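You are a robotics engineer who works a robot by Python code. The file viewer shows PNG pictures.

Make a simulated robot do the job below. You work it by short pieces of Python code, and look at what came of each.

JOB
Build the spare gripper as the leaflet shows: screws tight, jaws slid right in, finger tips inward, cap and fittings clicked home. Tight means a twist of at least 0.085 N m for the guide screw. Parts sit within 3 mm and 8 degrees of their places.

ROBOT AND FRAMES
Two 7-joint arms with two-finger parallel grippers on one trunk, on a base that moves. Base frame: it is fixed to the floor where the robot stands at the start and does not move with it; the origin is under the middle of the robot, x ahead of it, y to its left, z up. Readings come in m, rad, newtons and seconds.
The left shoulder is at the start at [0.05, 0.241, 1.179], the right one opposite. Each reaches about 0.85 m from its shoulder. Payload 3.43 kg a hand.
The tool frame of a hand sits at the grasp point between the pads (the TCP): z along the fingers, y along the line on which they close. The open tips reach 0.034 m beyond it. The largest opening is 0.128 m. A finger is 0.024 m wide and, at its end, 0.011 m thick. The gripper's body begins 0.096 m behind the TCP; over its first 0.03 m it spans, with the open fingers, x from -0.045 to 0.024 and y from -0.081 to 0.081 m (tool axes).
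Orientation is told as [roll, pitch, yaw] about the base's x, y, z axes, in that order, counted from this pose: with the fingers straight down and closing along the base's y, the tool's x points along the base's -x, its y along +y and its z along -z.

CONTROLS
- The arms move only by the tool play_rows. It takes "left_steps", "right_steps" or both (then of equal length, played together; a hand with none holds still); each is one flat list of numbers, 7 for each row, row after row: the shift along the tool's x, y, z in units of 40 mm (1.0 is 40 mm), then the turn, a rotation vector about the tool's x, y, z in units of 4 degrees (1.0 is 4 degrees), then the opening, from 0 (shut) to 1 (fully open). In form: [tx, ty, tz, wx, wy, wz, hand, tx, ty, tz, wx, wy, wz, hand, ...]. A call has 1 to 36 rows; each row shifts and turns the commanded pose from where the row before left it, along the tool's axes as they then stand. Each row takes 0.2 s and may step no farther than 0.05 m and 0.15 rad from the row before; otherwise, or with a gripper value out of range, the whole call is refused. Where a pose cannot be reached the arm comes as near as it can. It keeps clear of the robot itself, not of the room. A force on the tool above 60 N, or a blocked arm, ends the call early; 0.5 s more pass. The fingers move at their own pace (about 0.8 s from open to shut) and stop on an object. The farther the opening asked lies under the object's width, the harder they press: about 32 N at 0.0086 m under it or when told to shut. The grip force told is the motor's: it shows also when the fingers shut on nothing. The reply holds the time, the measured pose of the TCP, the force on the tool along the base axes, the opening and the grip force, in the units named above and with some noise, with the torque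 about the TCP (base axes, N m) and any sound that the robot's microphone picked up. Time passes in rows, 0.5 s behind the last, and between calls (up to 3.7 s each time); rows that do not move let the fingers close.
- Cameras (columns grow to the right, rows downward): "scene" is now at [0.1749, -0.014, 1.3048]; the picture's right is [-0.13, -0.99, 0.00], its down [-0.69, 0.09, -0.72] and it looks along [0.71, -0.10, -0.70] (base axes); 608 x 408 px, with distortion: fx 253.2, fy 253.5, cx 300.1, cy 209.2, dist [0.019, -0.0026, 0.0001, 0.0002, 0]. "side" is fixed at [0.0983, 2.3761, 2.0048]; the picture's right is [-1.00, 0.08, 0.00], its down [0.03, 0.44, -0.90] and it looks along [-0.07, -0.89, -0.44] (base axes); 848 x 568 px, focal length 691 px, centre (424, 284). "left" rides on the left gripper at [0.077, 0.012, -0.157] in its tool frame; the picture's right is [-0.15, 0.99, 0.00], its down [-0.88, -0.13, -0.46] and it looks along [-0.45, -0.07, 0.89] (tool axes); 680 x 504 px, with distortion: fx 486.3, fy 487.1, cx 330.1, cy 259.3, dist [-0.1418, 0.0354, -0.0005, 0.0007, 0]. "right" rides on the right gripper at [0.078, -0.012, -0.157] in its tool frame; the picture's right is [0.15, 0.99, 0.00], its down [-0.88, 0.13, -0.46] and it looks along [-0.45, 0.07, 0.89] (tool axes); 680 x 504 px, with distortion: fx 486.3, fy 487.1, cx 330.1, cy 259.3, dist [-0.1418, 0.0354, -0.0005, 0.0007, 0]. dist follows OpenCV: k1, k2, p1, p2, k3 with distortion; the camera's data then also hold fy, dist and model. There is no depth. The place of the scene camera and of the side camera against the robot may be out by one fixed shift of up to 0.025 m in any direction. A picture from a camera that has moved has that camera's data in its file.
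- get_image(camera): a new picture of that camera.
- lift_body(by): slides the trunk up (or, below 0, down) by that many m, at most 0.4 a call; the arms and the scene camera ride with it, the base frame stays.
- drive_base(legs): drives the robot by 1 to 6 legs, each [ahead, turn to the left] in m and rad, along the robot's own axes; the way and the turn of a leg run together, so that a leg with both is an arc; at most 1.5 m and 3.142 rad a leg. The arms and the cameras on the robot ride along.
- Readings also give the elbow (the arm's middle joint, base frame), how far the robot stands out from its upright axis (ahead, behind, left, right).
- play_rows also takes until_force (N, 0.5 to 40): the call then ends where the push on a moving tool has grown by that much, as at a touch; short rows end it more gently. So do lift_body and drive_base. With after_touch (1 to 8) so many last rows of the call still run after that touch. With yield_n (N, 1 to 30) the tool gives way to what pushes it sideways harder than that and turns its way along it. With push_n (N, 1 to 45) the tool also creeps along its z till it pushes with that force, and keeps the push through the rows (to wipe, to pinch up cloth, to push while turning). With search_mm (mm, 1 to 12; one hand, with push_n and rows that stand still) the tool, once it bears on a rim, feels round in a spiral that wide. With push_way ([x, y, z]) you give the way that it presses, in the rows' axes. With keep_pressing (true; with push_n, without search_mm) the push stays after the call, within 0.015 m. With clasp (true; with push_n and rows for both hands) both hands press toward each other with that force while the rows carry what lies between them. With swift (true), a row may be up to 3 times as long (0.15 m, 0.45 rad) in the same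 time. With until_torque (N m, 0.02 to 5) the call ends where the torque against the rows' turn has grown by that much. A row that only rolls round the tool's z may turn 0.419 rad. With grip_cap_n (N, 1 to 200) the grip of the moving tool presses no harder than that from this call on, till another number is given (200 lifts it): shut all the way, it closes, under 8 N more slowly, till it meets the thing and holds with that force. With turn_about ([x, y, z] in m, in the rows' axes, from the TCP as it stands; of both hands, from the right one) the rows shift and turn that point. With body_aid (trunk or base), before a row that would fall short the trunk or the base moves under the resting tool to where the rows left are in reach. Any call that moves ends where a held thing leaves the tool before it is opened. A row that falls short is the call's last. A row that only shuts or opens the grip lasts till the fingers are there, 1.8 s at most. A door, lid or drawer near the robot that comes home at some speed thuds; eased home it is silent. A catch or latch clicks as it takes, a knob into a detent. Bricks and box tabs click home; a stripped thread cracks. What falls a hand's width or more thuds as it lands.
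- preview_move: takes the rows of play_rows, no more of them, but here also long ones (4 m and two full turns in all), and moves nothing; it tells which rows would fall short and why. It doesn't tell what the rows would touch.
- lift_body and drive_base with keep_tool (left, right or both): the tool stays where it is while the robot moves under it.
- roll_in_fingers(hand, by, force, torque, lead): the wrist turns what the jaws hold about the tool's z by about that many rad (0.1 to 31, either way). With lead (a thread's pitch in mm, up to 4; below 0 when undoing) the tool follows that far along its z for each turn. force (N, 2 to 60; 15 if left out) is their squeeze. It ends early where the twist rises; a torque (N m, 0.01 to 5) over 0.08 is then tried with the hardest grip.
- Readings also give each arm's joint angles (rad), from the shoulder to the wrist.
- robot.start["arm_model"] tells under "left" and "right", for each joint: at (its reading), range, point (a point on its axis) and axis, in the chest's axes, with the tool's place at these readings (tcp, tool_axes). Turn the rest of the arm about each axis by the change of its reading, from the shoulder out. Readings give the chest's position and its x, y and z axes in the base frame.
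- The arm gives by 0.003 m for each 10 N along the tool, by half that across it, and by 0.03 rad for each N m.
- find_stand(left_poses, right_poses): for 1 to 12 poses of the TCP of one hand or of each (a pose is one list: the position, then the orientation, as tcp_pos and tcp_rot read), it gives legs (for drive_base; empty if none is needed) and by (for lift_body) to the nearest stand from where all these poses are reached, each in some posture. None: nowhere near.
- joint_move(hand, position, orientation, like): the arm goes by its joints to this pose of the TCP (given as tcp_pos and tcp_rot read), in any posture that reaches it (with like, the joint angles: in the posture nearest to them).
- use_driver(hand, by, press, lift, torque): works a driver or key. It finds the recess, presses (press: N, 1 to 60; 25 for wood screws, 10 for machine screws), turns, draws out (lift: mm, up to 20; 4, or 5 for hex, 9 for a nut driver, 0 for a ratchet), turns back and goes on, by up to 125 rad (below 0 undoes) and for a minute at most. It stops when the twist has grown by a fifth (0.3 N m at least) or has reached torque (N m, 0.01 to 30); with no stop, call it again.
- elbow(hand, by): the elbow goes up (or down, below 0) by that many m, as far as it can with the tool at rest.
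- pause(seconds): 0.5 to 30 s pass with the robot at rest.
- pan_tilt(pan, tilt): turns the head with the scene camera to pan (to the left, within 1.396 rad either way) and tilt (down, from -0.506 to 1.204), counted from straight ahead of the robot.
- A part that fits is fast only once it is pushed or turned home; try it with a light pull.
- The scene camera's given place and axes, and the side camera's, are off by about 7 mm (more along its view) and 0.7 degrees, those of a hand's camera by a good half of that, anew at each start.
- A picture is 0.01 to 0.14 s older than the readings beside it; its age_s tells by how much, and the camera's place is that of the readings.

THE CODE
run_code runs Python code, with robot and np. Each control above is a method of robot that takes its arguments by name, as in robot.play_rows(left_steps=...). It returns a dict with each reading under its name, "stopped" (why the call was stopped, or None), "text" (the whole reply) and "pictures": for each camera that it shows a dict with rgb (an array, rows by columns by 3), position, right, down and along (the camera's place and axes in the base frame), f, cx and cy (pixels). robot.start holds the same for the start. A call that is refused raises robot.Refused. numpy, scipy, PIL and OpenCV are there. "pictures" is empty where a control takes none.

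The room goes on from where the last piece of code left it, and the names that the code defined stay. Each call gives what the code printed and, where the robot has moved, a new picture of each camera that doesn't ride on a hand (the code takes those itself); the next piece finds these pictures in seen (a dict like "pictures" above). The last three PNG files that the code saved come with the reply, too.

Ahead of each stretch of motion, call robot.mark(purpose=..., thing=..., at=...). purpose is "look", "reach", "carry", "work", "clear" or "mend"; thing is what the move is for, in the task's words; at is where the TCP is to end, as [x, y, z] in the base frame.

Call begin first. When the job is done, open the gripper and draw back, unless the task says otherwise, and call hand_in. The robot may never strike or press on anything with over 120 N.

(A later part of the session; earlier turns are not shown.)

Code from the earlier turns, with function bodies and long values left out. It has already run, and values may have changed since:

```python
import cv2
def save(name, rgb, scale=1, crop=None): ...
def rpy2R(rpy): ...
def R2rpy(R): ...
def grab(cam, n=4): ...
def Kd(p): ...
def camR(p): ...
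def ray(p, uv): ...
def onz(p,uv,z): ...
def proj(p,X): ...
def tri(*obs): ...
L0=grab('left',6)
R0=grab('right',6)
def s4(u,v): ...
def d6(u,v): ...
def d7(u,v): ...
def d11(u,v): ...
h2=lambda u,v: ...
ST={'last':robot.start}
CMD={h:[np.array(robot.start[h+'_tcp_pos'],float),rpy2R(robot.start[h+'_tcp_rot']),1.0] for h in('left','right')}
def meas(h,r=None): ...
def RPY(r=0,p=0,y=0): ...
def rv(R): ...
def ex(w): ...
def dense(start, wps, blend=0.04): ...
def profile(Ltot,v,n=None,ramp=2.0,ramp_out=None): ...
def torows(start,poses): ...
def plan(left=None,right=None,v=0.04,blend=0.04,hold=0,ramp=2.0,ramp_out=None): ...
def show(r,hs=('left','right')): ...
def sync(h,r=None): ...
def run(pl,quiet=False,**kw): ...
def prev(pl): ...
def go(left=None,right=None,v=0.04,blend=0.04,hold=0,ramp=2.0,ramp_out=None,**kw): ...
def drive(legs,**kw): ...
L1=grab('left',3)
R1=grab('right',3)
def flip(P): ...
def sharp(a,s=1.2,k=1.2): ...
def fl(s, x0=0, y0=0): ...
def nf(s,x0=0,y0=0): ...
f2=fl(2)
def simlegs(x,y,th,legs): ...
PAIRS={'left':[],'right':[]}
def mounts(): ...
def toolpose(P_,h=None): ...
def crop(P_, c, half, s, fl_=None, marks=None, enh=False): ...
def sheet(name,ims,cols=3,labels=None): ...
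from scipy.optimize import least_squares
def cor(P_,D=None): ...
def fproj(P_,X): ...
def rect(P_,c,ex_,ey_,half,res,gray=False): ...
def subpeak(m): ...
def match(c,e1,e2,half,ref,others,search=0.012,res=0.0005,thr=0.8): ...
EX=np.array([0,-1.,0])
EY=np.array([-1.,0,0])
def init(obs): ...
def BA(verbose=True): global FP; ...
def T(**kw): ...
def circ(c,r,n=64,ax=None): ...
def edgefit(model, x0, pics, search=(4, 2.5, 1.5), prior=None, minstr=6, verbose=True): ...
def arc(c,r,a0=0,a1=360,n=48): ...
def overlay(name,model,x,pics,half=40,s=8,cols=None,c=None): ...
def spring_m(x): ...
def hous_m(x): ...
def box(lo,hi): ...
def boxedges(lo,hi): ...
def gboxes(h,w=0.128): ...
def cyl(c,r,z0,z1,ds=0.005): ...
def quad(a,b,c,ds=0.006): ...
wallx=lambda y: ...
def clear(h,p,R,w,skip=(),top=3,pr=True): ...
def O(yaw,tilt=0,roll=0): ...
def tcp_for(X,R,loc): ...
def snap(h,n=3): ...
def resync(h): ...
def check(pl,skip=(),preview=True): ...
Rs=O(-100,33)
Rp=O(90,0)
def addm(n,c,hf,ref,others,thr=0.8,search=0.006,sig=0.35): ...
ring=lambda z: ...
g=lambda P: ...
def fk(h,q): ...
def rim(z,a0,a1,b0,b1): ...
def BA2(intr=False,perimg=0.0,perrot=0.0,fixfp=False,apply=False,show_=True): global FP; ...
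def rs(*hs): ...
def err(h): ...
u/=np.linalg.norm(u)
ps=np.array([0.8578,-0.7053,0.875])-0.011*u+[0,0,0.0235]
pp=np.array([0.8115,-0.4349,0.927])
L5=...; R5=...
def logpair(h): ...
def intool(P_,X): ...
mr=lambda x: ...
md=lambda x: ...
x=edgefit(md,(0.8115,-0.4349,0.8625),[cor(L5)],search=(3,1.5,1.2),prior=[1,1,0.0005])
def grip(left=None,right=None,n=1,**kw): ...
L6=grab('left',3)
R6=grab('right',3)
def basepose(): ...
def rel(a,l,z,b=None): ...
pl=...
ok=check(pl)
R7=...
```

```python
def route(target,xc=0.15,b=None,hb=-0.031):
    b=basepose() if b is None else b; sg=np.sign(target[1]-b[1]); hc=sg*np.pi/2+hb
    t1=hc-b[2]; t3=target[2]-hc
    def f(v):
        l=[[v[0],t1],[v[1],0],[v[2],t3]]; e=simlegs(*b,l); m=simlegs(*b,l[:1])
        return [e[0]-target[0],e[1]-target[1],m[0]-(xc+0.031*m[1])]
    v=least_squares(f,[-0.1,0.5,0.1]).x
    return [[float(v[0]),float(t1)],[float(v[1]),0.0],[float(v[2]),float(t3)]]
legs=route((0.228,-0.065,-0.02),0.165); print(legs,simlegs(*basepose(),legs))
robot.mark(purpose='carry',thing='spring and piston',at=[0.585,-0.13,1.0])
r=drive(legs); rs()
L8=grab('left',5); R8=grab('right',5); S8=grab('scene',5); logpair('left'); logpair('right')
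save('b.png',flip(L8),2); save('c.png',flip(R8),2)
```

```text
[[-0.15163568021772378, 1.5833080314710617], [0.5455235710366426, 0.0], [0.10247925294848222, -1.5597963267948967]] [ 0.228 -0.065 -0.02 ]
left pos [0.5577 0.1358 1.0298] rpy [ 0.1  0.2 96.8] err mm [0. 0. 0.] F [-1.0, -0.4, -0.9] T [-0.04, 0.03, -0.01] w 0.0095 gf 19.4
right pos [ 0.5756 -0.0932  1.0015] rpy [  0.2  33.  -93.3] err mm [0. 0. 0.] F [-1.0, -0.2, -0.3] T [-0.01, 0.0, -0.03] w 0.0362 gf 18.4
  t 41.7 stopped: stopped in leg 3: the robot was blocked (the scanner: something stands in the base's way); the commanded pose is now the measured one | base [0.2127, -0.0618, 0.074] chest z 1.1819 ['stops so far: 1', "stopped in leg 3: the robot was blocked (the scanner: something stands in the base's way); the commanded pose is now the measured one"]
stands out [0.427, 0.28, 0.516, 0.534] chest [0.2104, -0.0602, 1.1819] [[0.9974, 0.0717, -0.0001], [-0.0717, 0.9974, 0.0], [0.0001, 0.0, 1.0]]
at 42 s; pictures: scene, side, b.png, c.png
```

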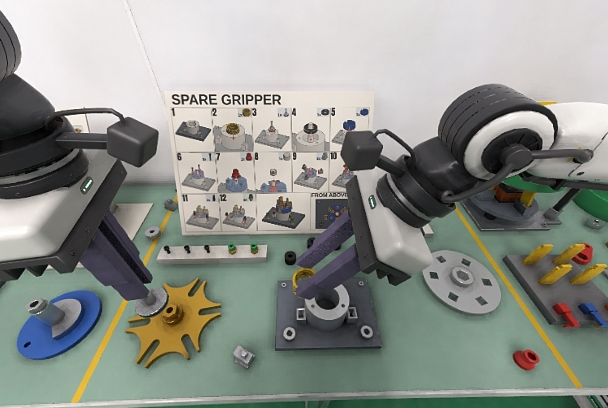

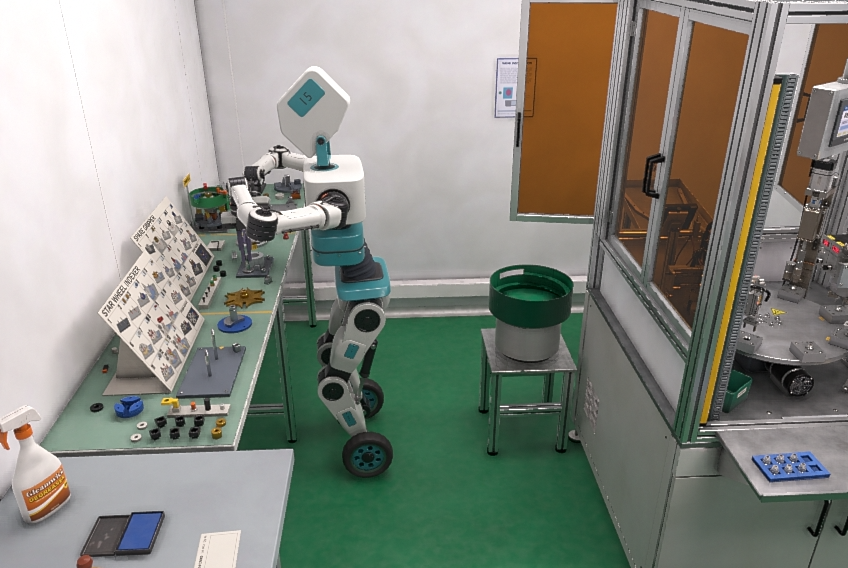

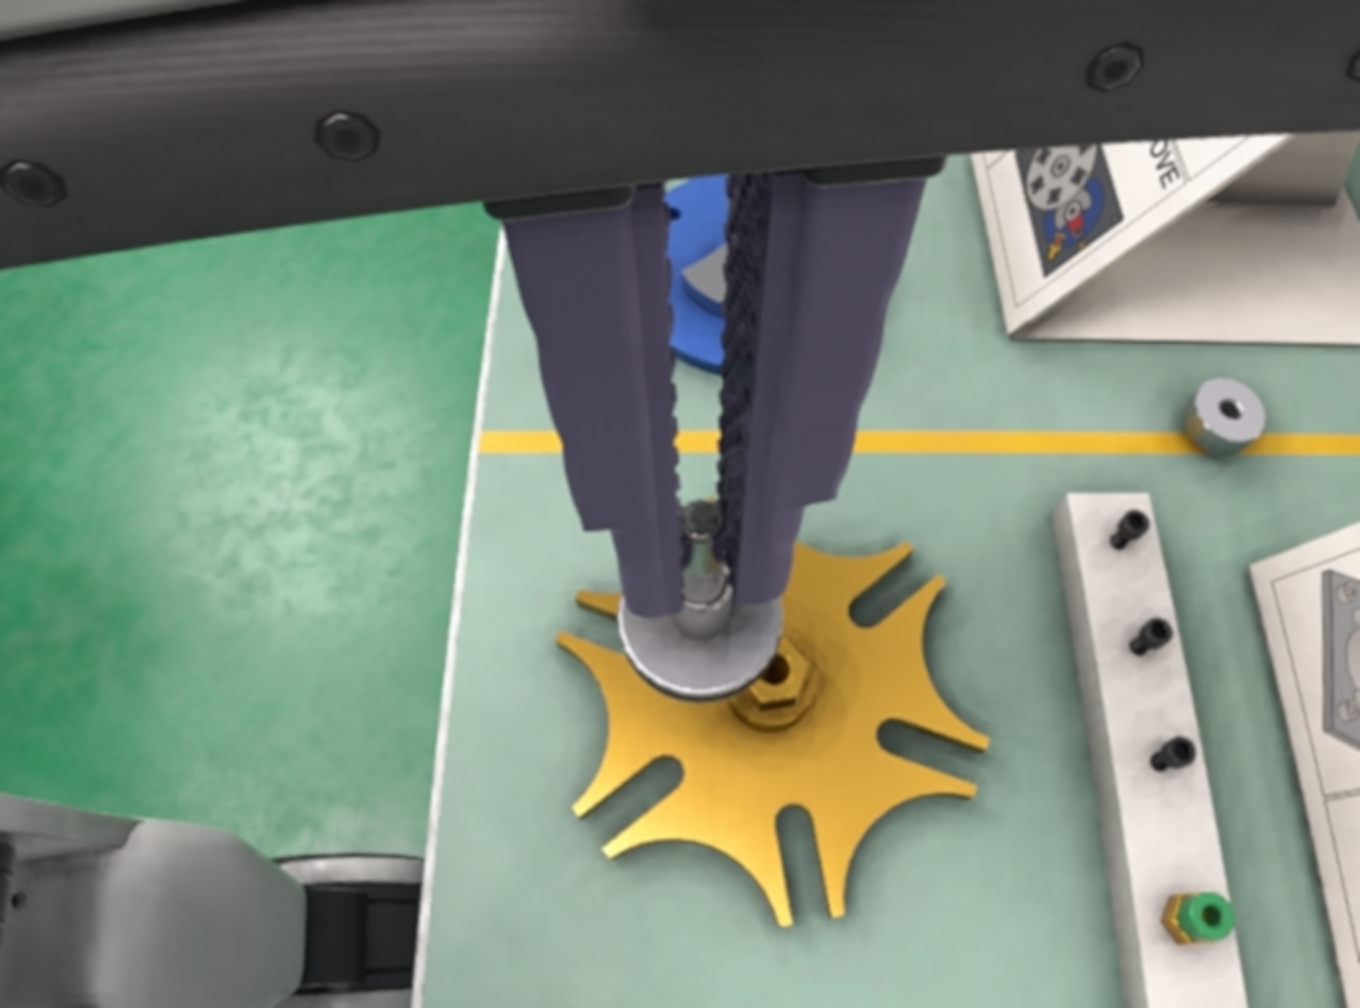

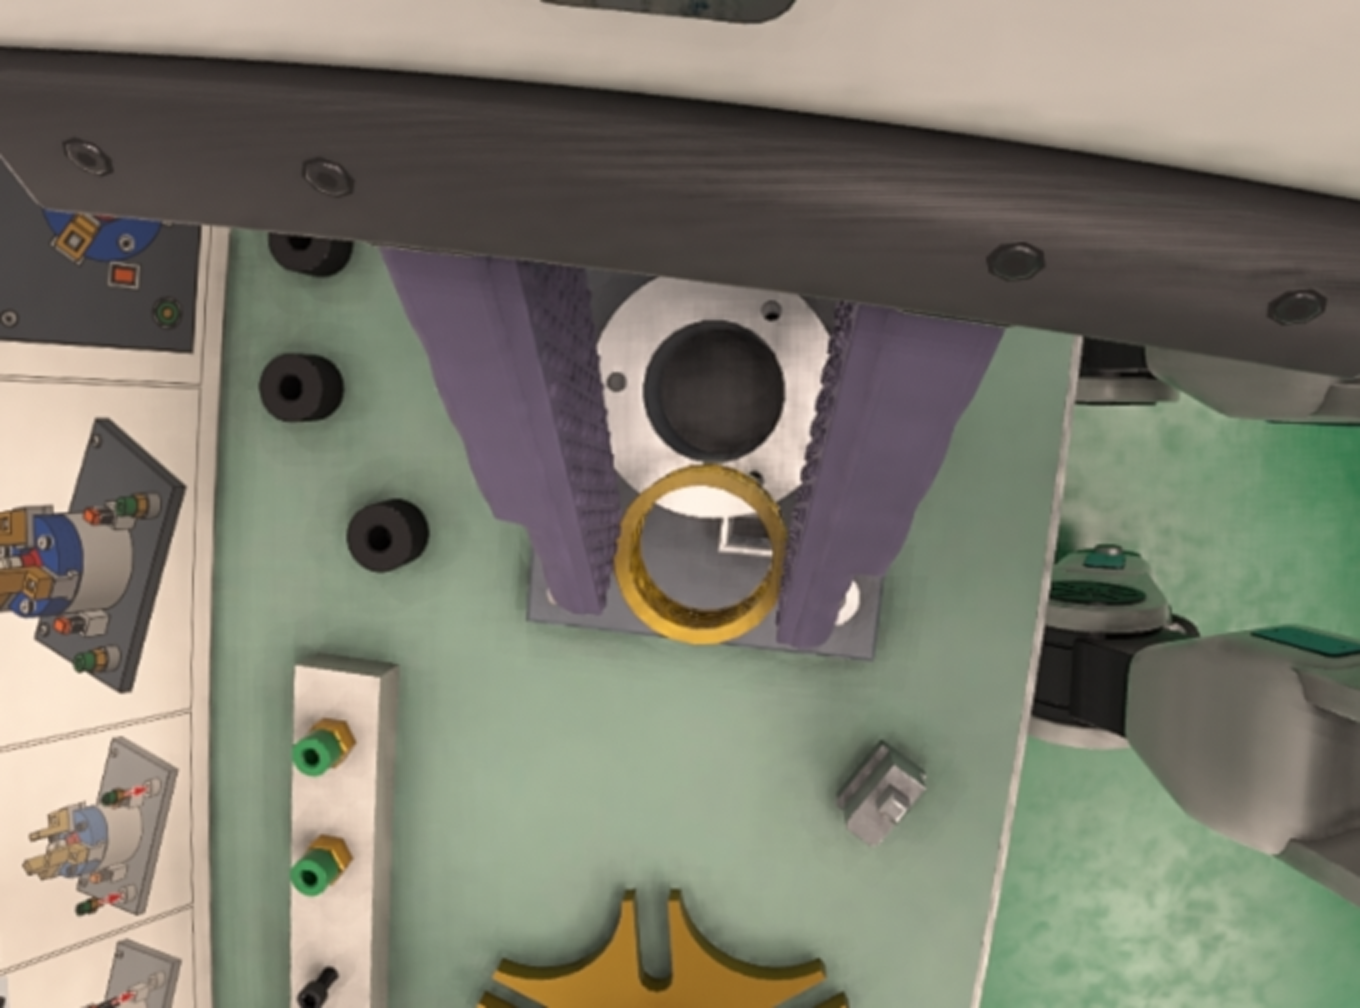

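```python
def hous_m(x):
    c=x[:3]; out=[(arc(c,0.02002),)]
    for k in range(3):
        a=x[3]*10+k*2*np.pi/3; out.append((arc(c+x[4]*np.array([np.cos(a),np.sin(a),0]),x[5],n=14),))
    return out
c=onz(cor(R1),f2(626,717),0.9073); 
for uv in((638,658),(566,737),(672,757)):
    d=onz(cor(R1),f2(*uv),0.9073)-c; print(np.linalg.norm(d),np.degrees(np.arctan2(d[1],d[0])))
xh=edgefit(hous_m,[0.581,-0.1159,0.9073,-0.003,0.0275,0.0025],[cor(k) for k in(R1,R0,L1,L0)],search=(2,1.5,1.5))
c=onz(cor(R8),f2(714,390),0.9073)
xh8=edgefit(hous_m,[c[0],c[1],0.9073,xh[3],xh[4],xh[5]],[cor(R8)],search=(2,1.5,1.5),prior=[1,1,1,1,1e-5,1])
overlay('a.png',hous_m,xh8,[cor(R8)],half=70,s=6)
def springtool(P_):
    p,R=toolpose(P_); c=p+R@np.array([-0.003,0,0.027])
    x=edgefit(lambda x:[(arc(x,0.0153),),(arc(x,0.0187,20,160),)],c,[cor(P_)],search=(4,2,1.2)); return intool(P_,x)
SPT=springtool(R8); print(SPT,springtool(R7),springtool(R6))
```

```text
0.028092081043965947 -0.9555726930551849
0.02826864988916798 118.01717791861574
0.02761614486587408 -121.8388372767145
fit [0.58038, -0.11597, 0.90613, -0.00236, 0.02796, 0.00248] sd(mm) [0.08 0.05 0.13 0.28 0.08 0.06] n 357 med px 0.25
fit [0.57848, -0.11792, 0.9061, -0.00212, 0.02796, 0.00283] sd(mm) [0.06 0.05 0.48 0.25 0.01 0.05] n 90 med px 0.13
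fit [0.57386, -0.0833, 0.97783] sd(mm) [0.05 0.09 0.36] n 89 med px 0.17
fit [0.60306, -0.64326, 0.97819] sd(mm) [0.05 0.08 0.33] n 88 med px 0.07
fit [0.85759, -0.70556, 0.87559] sd(mm) [0.05 0.08 0.32] n 78 med px 0.08
[-0.0026 -0.0005  0.0256] [-0.0026 -0.0005  0.0256] [-0.0027 -0.0004  0.0262]
at 42 s; pictures: a.png
```

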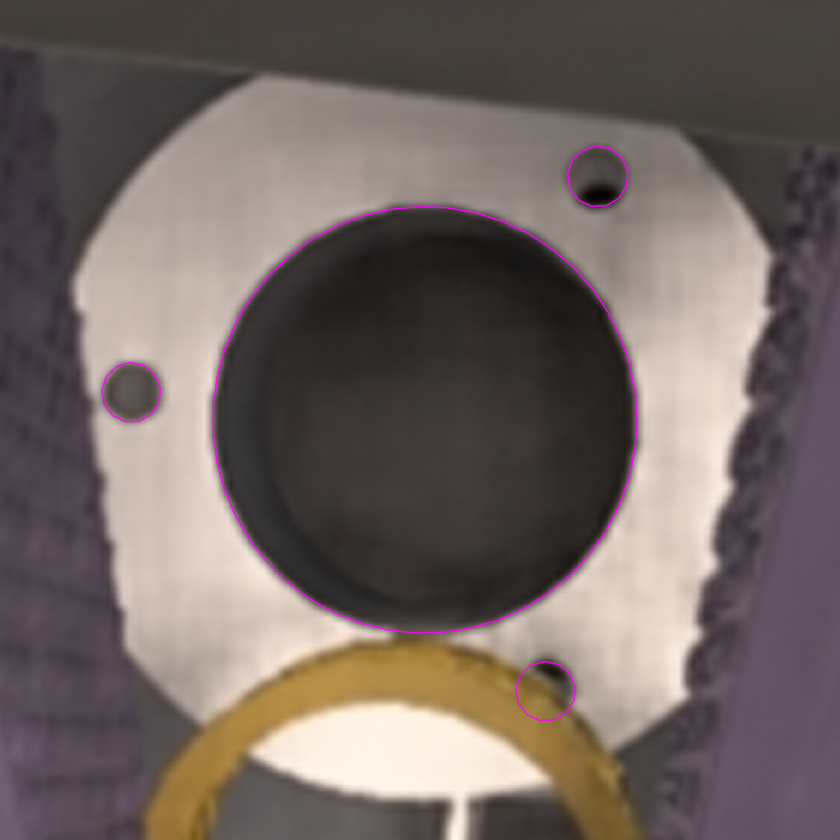

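```python
HC=np.array([0.5785,-0.1179,0.9061]); HANG=xh[3]*10
rs('right'); Rr=CMD['right'][1]
tgt=tcp_for(HC+[0,0,0.0255],Rr,SPT)
robot.mark(purpose='carry',thing='spring',at=list(map(float,tgt-[0,0,0.012])))
go(right=[(tgt+[0,0,0.02],Rr),(tgt,Rr)],v=0.016,blend=0.02,hold=1); err('right')
R9=grab('right',5); logpair('right')
def hous_o(x):
    c=x[:3]; out=[(arc(c,0.036,60,120),),(arc(c,0.036,240,300),)]
    for k in (1,2):
        a=HANG+k*2*np.pi/3; out.append((arc(c+0.028*np.array([np.cos(a),np.sin(a),0]),0.0027,n=14),))
    return out
x9=edgefit(hous_o,HC,[cor(R9)],search=(3,1.5,1.2),prior=[1,1,0.001])
sp=springtool(R9); p,R=toolpose(R9); print('spring',p+R@sp,'bore',x9,(p+R@sp-x9)*1e3)
overlay('a.png',lambda x:hous_o(x)+[(arc(x,0.02),),(arc(p+R@sp-[0,0,0.02],0.0153),)],x9,[cor(R9)],half=100,s=5)
```

```text
right pos [ 0.5781 -0.1285  0.9557] rpy [  0.3  33.2 -93.2] err mm [-0.1  1.2  1.2] F [-0.2, 0.2, 2.6] T [0.09, 0.02, 0.05] w 0.0363 gf 17.6
  t 43.2 stopped: None | base [0.2127, -0.0618, 0.074] chest z 1.1819 ["right joints allow a turn about the tool's z of: [3.142, -2.618]", 'stops so far: 1']
right actual-cmd mm [-1.01  1.71  0.29] deg [ 0.11 -0.07 -0.06] at [ 0.5772 -0.128   0.9548]
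fit [0.57871, -0.1165, 0.90483] sd(mm) [0.06 0.03 0.14] n 126 med px 0.08
fit [0.57748, -0.11629, 0.93274] sd(mm) [0.04 0.08 0.3 ] n 92 med px 0.18
spring [ 0.5775 -0.1163  0.9327] bore [ 0.5787 -0.1165  0.9048] [-1.2269  0.2068 27.9089]
at 43 s; pictures: scene, side, a.png
```

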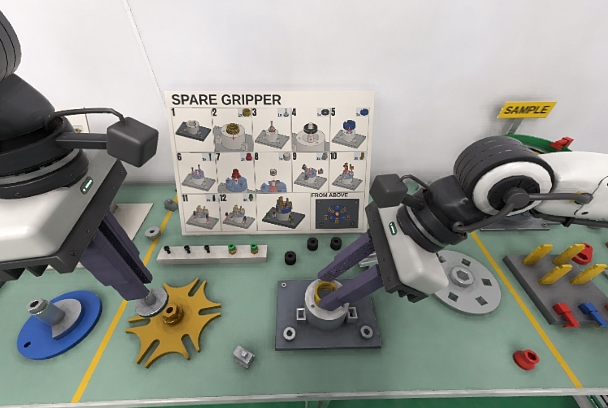

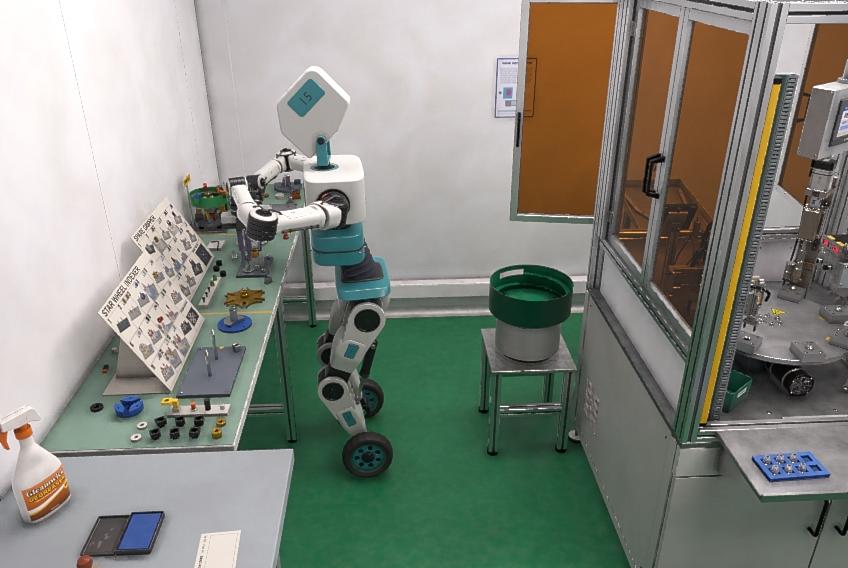

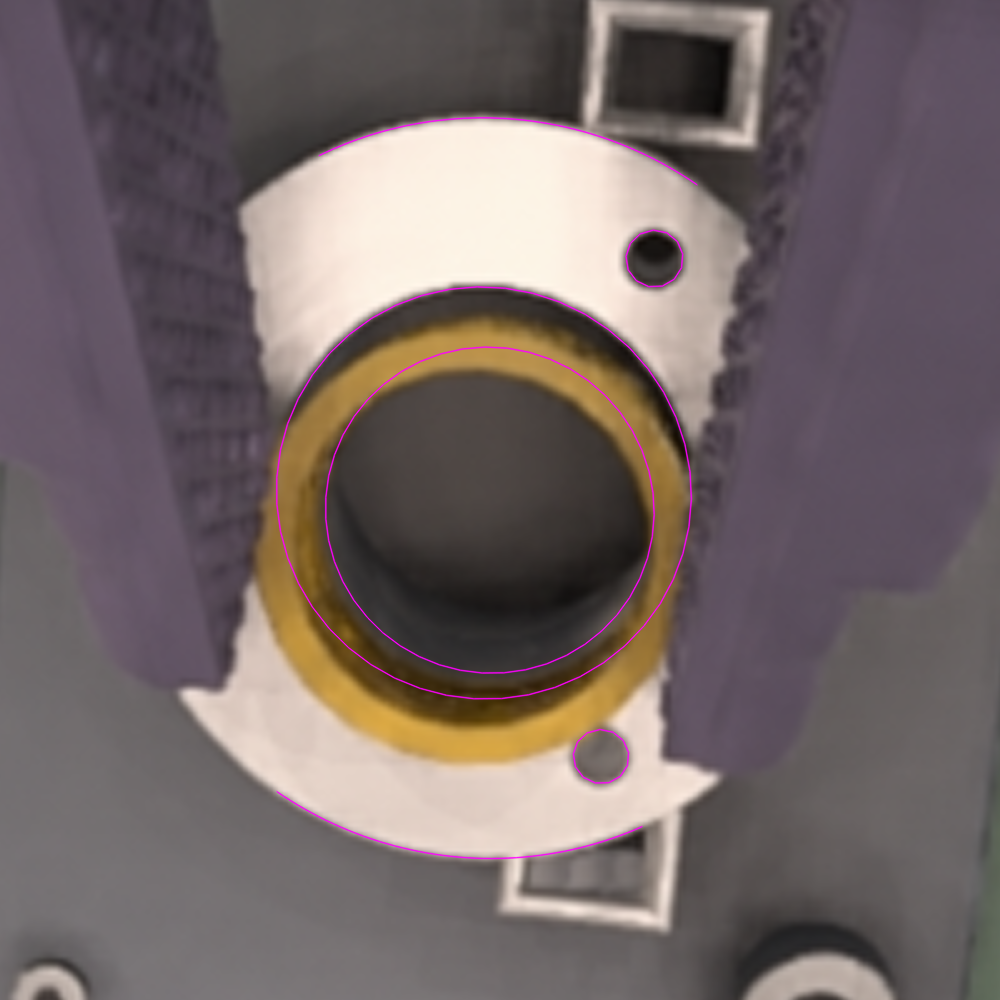

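```python
ims=[crop(cor(P_),(325,225),55,7,enh=True)[0] for P_ in(R5,R6,R8,R9)]
sheet('a.png',ims,2,labels=['R5','R6','R8','R9'])
for nm,P_ in(('R5',R5),('R6',R6),('R8',R8),('R9',R9)):
    sp=springtool(P_); p,R=toolpose(P_); c=p+R@sp
    for H in(0.020,0.026):
        x=edgefit(lambda x:[(arc((x[0],x[1],c[2]-H),0.0153,10,130),)],c[:2],[cor(P_)],search=(3,2,1.2),minstr=2,verbose=False); print(nm,H,sp,((x-c[:2])*1e3).round(2))
```

```text
fit [0.85833, -0.7057, 0.87565] sd(mm) [0.04 0.08 0.31] n 93 med px 0.07
R5 0.02 [-0.0028  0.0004  0.0261] [0.07 0.  ]
R5 0.026 [-0.0028  0.0004  0.0261] [0.73 1.39]
fit [0.85759, -0.70556, 0.87559] sd(mm) [0.05 0.08 0.32] n 78 med px 0.08
R6 0.02 [-0.0027 -0.0004  0.0262] [ 0.07 -0.01]
R6 0.026 [-0.0027 -0.0004  0.0262] [0.72 1.38]
fit [0.57386, -0.0833, 0.97783] sd(mm) [0.05 0.09 0.36] n 89 med px 0.17
R8 0.02 [-0.0026 -0.0005  0.0256] [0.12 0.73]
Traceback (most recent call last):
  File "code34", line 7, in <module>
    x=edgefit(lambda x:[(arc((x[0],x[1],c[2]-H),0.0153,10,130),)],c[:2],[cor(P_)],search=(3,2,1.2),minstr=2,verbose=False); print(nm,H,sp,((x-c[:2])*1e3).round(2))
  File "code18", line 22, in edgefit
    so=least_squares(fun,x,loss='cauchy',f_scale=1.0,x_scale=0.001); x=so.x
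  File "code18", line 21, in fun
    return np.concatenate(out)
           ~~~~~~~~~~~~~~^^^^^
ValueError: need at least one array to concatenate
at 43 s; pictures: a.png
```

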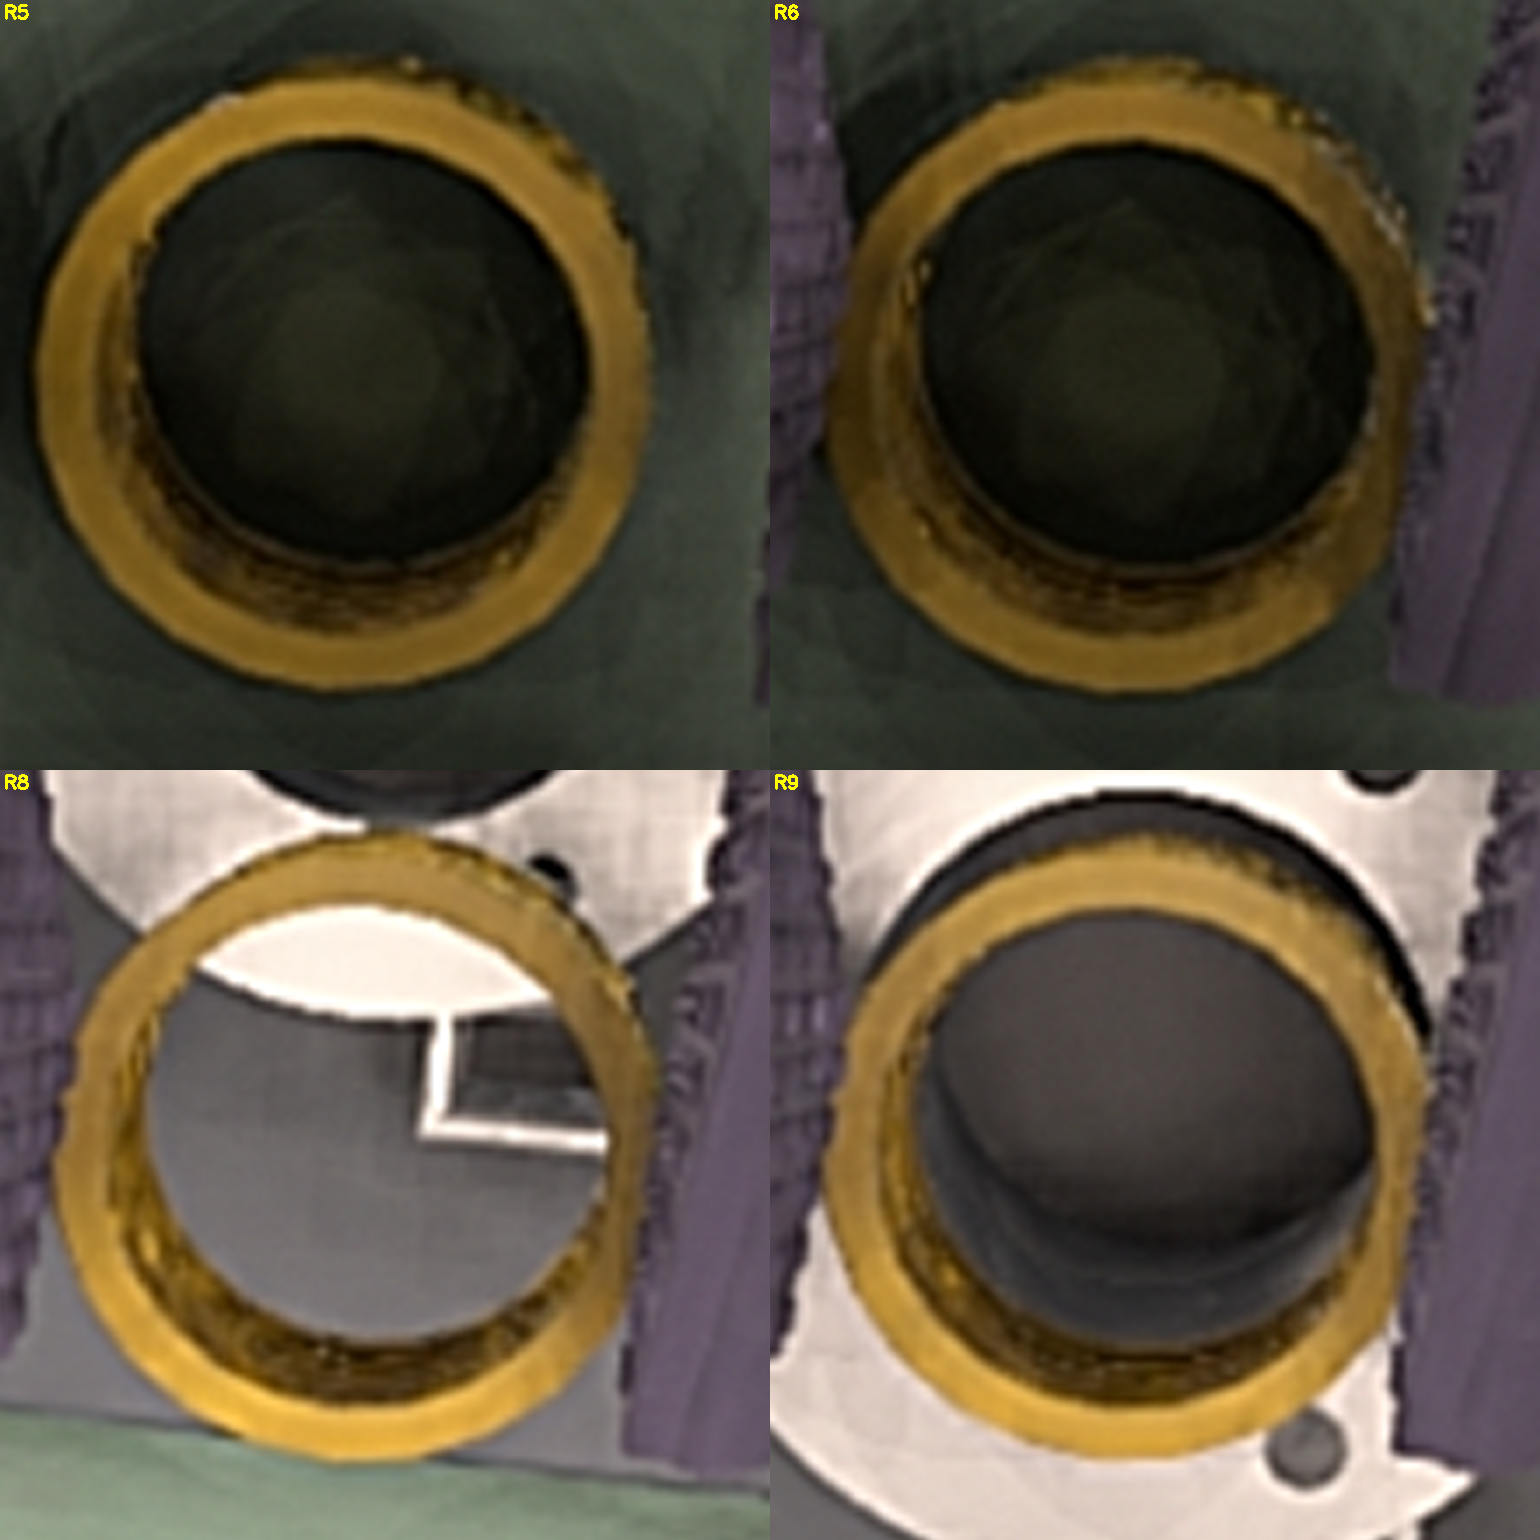

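```python
P_=cor(R9); z=x9[2]
m=lambda x:[(arc((x[0],x[1],z),x[2],-10,150),)]
xb=edgefit(m,[x9[0]-0.0005,x9[1]+0.0025,0.0158],[P_],search=(1.5,1.2,1.2),minstr=2)
print('bottom centre - bore',(xb[:2]-x9[:2])*1e3,'inner r',xb[2])
im=rect(P_,x9,EX,EY,0.03,0.00006); n=im.shape[0]//2
for r_,c_ in((0.02,x9),(xb[2],xb),(xb[2]*0.0187/0.0153,xb)):
    cv2.circle(im,(int(n-(c_[1]-x9[1])/0.00006),int(n-(c_[0]-x9[0])/0.00006)),int(r_/0.00006),(255,0,255),1)
save('a.png',im)
```

```text
fit [0.57813, -0.11403, 0.01623] sd(mm) [0.07 0.19 0.15] n 46 med px 0.19
bottom centre - bore [-0.576   2.4746] inner r 0.016226511167947804
at 43 s; pictures: a.png
```

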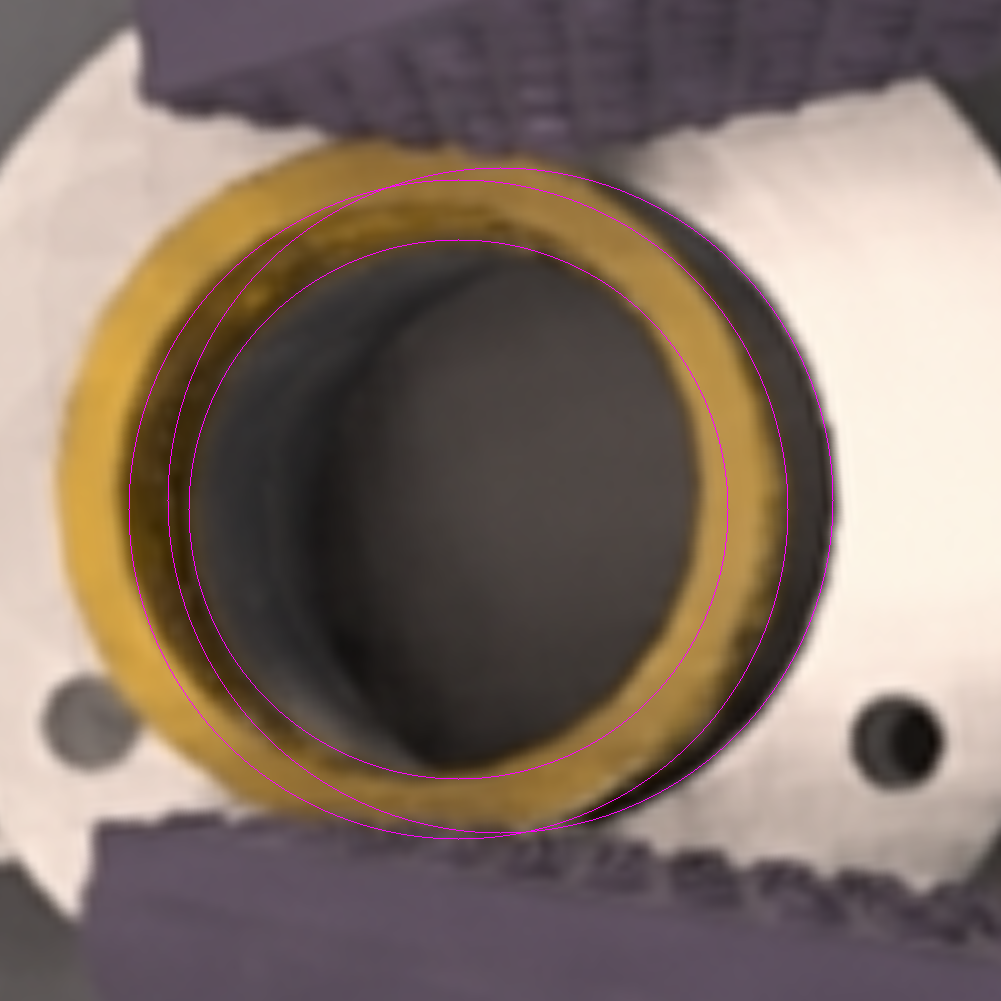

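```python
ZB=0.850
def nudge(h,d,n=2,R=None,hold=1,g=None,**kw):
    p0,R0_,g0=CMD[h]; d=np.array(d,float); R=R0_ if R is None else R; w=rv(R0_.T@R); g=g0 if g is None else g
    ps=[(p0+d*(i+1)/n,R0_@ex(w*(i+1)/n),g) for i in range(n)]; ps+=[ps[-1]]*hold
    return run({h:ps},**kw)
q0,_=toolpose(R9)
r=nudge('right',[0.0006,-0.0025,0.0008]); q1,_=err('right'); print('moved',(q1-q0)*1e3)
def lookspring():
    P_=cor(grab('right',5))
    x9=edgefit(hous_o,[0.5787,-0.1165,0.9048],[P_],search=(3,1.5,1.2),prior=[1,1,0.001],verbose=False)
    p,R=toolpose(P_) ; c=toolpose(grab('right',1)); c=c[0]+c[1]@SPB
    m=lambda x:[(arc((x[0],x[1],c[2]),0.0161,-10,150),)]
    xb=edgefit(m,c[:2],[P_],search=(1.5,1.2,1.2),minstr=2,verbose=False)
    print('bore',x9,'foot - bore mm',(np.r_[xb,c[2]]-x9)*1e3)
    im=rect(P_,x9,EX,EY,0.03,0.00008); n=im.shape[0]//2
    for r_,c_ in((0.02,x9),(0.0161,xb)): cv2.circle(im,(int(n-(c_[1]-x9[1])/0.00008),int(n-(c_[0]-x9[0])/0.00008)),int(r_/0.00008),(255,0,255),1)
    save('a.png',im); return x9,xb
SPB=intool(R9,[xb[0],xb[1],z])
x9,xb=lookspring()
```

```text
right pos [ 0.5799 -0.1294  0.9559] rpy [  0.2  32.9 -93.3] err mm [1.1 2.8 0.6] F [0.3, -0.6, -1.1] T [-0.07, -0.01, -0.01] w 0.0365 gf 18.1
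  t 44.0 stopped: None | base [0.2127, -0.0618, 0.074] chest z 1.1819 ["right joints allow a turn about the tool's z of: [3.142, -2.618]", 'stops so far: 1']
right actual-cmd mm [-0.27  1.4  -0.38] deg [-0.06 -0.02 -0.06] at [ 0.5785 -0.1308  0.9549]
moved [ 1.3424 -2.812   0.1302]
bore [ 0.5795 -0.117   0.9051] foot - bore mm [-0.0436  0.4171 -0.2009]
at 44 s; pictures: scene, side, a.png
```

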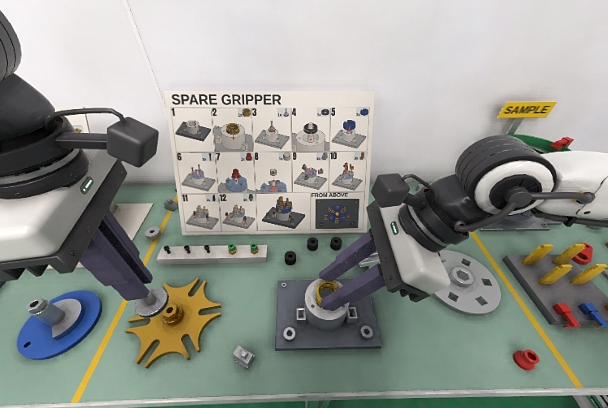

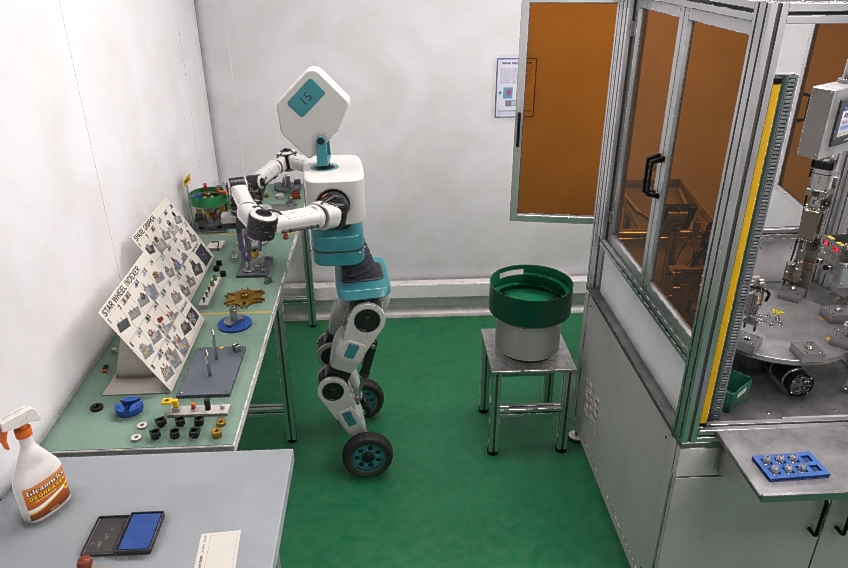

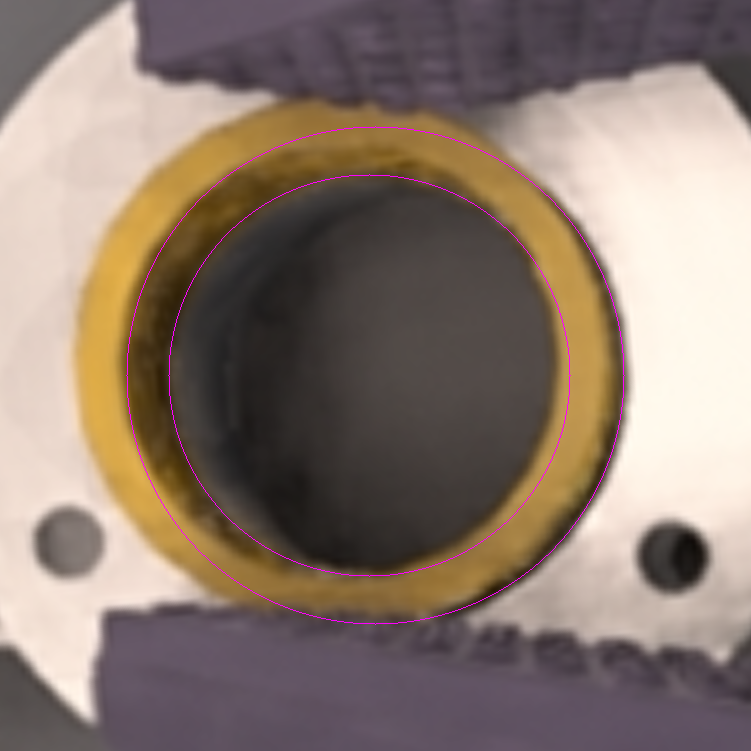

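```python
def seq(h,ds,gs=None,R=None,**kw):
    p0,R0_,g0=CMD[h]; R=R0_ if R is None else R
    ps=[(p0+np.array(d,float),R,g0 if gs is None else gs[i]) for i,d in enumerate(ds)]
    return run({h:ps},**kw)
robot.mark(purpose='carry',thing='spring',at=[0.579,-0.131,0.943])
r=seq('right',[(0,-0.0004,-0.001),(0,-0.0004,-0.003),(0,-0.0003,-0.006),(0,-0.0002,-0.009),(0,0,-0.012),(0,0,-0.012)],until_force=4)
err('right'); save('a.png',crop(grab('right',4),(325,225),100,4)[0])
```

```text
right pos [ 0.5813 -0.1291  0.9438] rpy [  0.2  33.1 -93.3] err mm [2.5 3.1 0.5] F [-1.2, 0.0, -1.4] T [0.02, 0.04, 0.0] w 0.0365 gf 18.2
  t 45.4 stopped: None | base [0.2127, -0.0618, 0.074] chest z 1.1819 ["right joints allow a turn about the tool's z of: [3.142, -2.618]", 'stops so far: 1']
right actual-cmd mm [1.36 1.01 2.07] deg [ 0.01 -0.13 -0.05] at [ 0.5801 -0.1312  0.9454]
at 45 s; pictures: scene, side, a.png
```

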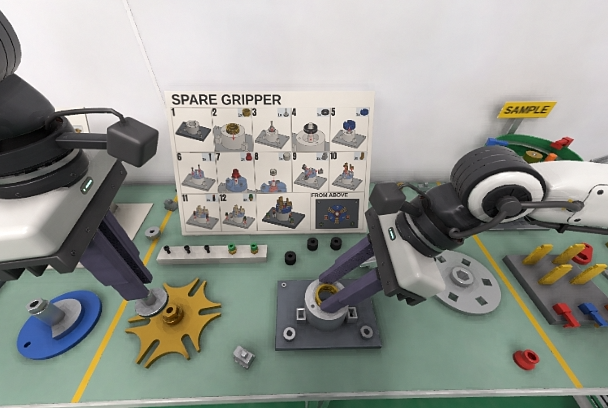

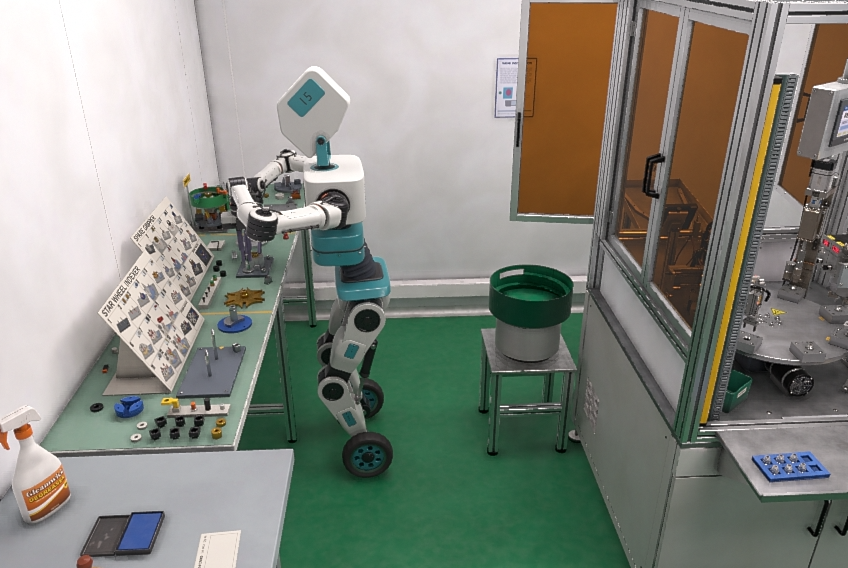

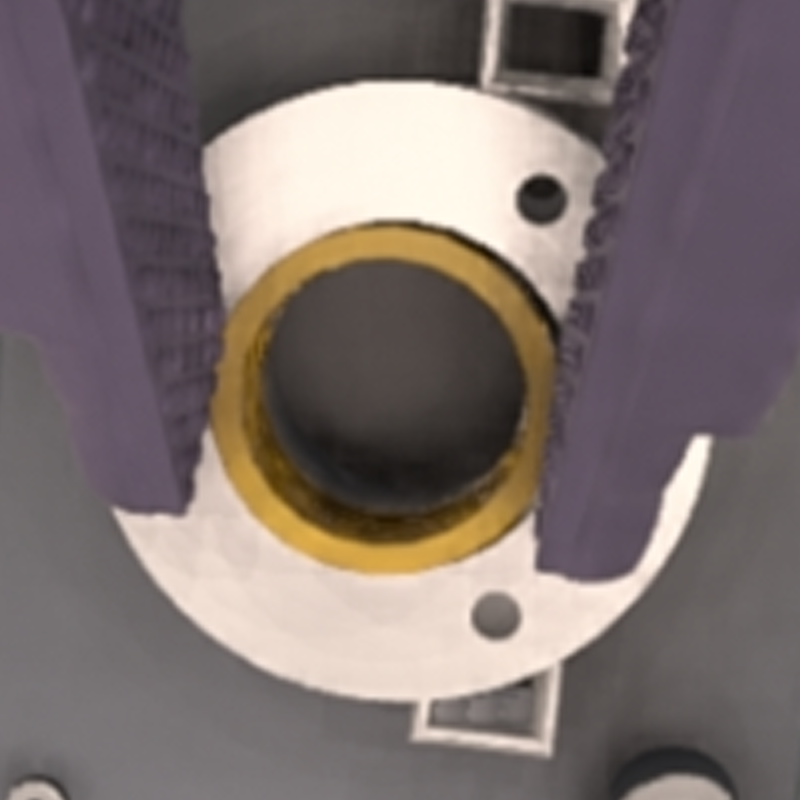

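```python
robot.mark(purpose='clear',thing='spring',at=[0.57,-0.33,1.03])
r=grip(right=0.38,n=2)
R10=grab('right',4); save('a.png',crop(R10,(325,225),100,4,enh=True)[0])
```

```text
right pos [ 0.5814 -0.129   0.9437] rpy [  0.2  33.1 -93.3] err mm [2.6 3.2 0.4] F [-0.8, 0.4, 0.2] T [0.03, -0.02, 0.01] w 0.0482 gf 0.0
  t 46.4 stopped: None | base [0.2127, -0.0618, 0.074] chest z 1.1819 ["right joints allow a turn about the tool's z of: [3.142, -2.618]", 'stops so far: 1']
at 46 s; pictures: scene, side, a.png
```

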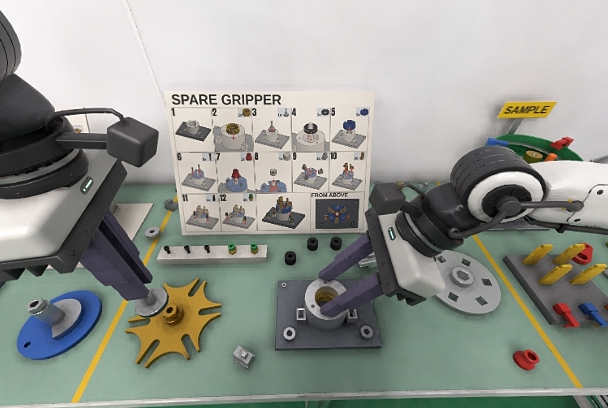

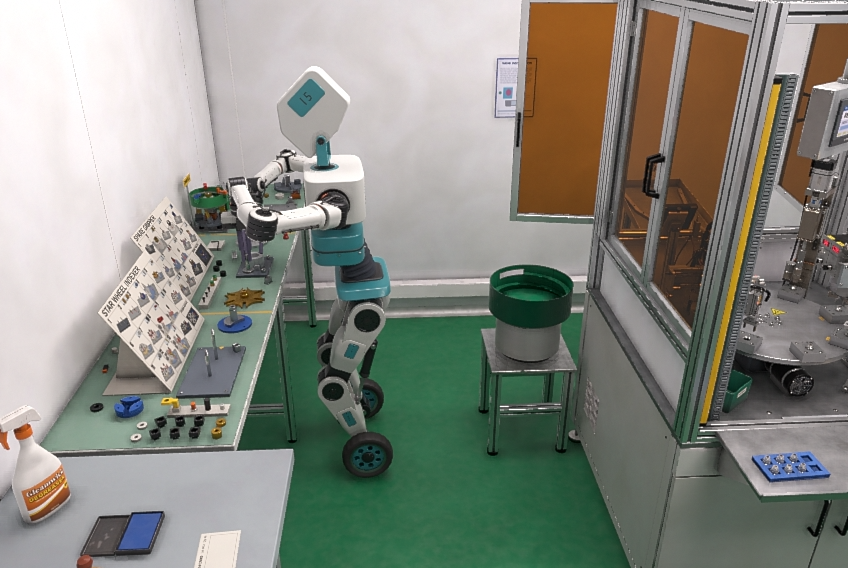

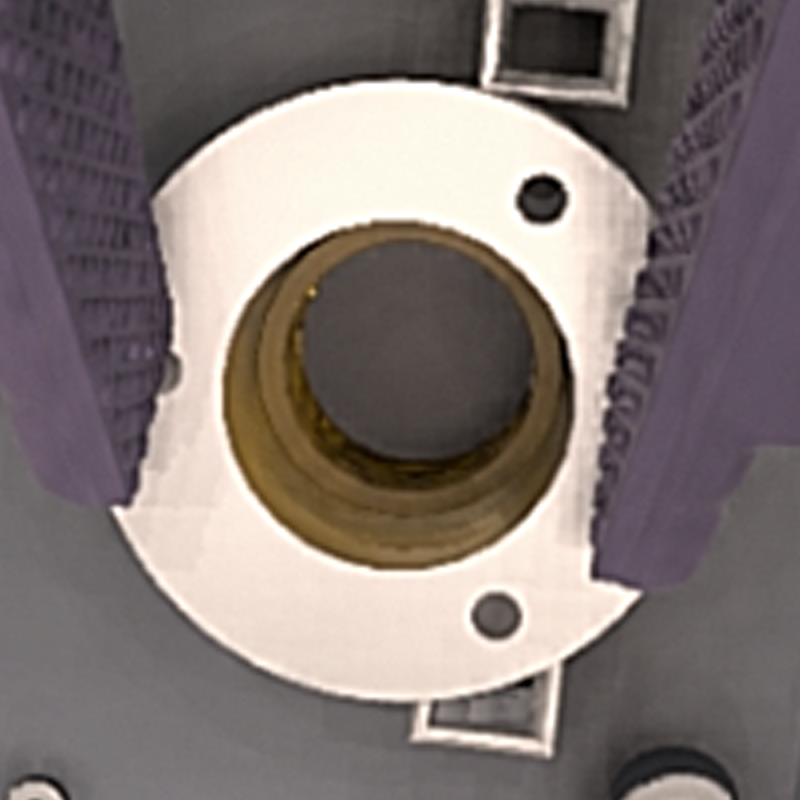

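```python
P_=cor(R10)
x10=edgefit(hous_m,[0.580,-0.117,0.906,xh[3],0.028,0.0027],[P_],search=(3,1.5,1.2),prior=[1,1,1,1,1e-5,1])
f4=lambda u,v:(325-(u-400)/4,225-(v-400)/4)
xsp=edgefit(lambda x:[(arc(x,0.016),)],onz(P_,f4(413,362),0.88),[P_],search=(2,1.5,1.2),minstr=2); print('spring top under housing top',x10[2]-xsp[2])
CMD['left'][2]=0.0
Rp2=O(96.5,0)
Rl_=CMD['left'][1]
tl=np.array([0.580,-0.117,0.993])
pl=plan(left=[((0.565,0.05,1.03),Rl_),((0.578,-0.10,1.015),Rl_),(tl,Rl_)],right=[(CMD['right'][0]+[0,-0.02,0.04],None,0.5),((0.575,-0.34,1.03),O(-93,22),0.75)],blend=0.04,v=0.035,ramp=2.5,hold=1)
if check(pl):
    robot.mark(purpose='carry',thing='piston',at=[0.58,-0.117,0.96])
    run(pl,grip_cap_n=200); err('left')
    L11=grab('left',6); logpair('left'); logpair('right'); save('a.png',crop(L11,(330,200),120,5)[0])
```

```text
fit [0.58002, -0.11759, 0.90857, -0.00245, 0.02799, 0.0029] sd(mm) [0.05 0.07 0.35 0.26 0.02 0.06] n 88 med px 0.2
fit [0.58028, -0.11731, 0.88395] sd(mm) [0.06 0.11 0.57] n 46 med px 0.13
spring top under housing top 0.024619458745693712
left 11 rows; min clearance [(999, '', 0, 0), (999, '', 0, 1), (999, '', 0, 2)]
right 11 rows; min clearance [(178.2, 'orange', 0, 9), (178.2, 'orange', 0, 10), (181.5, 'orange', 0, 8)]
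every row is in reach
left pos [ 0.5801 -0.1164  0.9934] rpy [ 0.1  0.2 96.8] err mm [0.1 0.6 0.4] F [1.4, -1.1, -0.7] T [0.01, 0.01, 0.02] w 0.0091 gf 32.0
right pos [ 0.5755 -0.3388  1.0311] rpy [ -0.1  21.7 -93. ] err mm [0.5 1.2 1.1] F [-0.3, -0.4, -0.4] T [0.03, -0.01, 0.01] w 0.0986 gf 0.1
  t 49.2 stopped: None | base [0.2127, -0.0618, 0.074] chest z 1.1828 ["left joints allow a turn about the tool's z of: [2.967, -2.967]", "right joints allow a turn about the tool's z of: [3.665, -2.094]", 'stops so far: 1']
left actual-cmd mm [-1.38 -1.92  0.69] deg [-0.1  -0.12 -0.01] at [ 0.5786 -0.1189  0.9937]
at 49 s; pictures: scene, side, a.png
```

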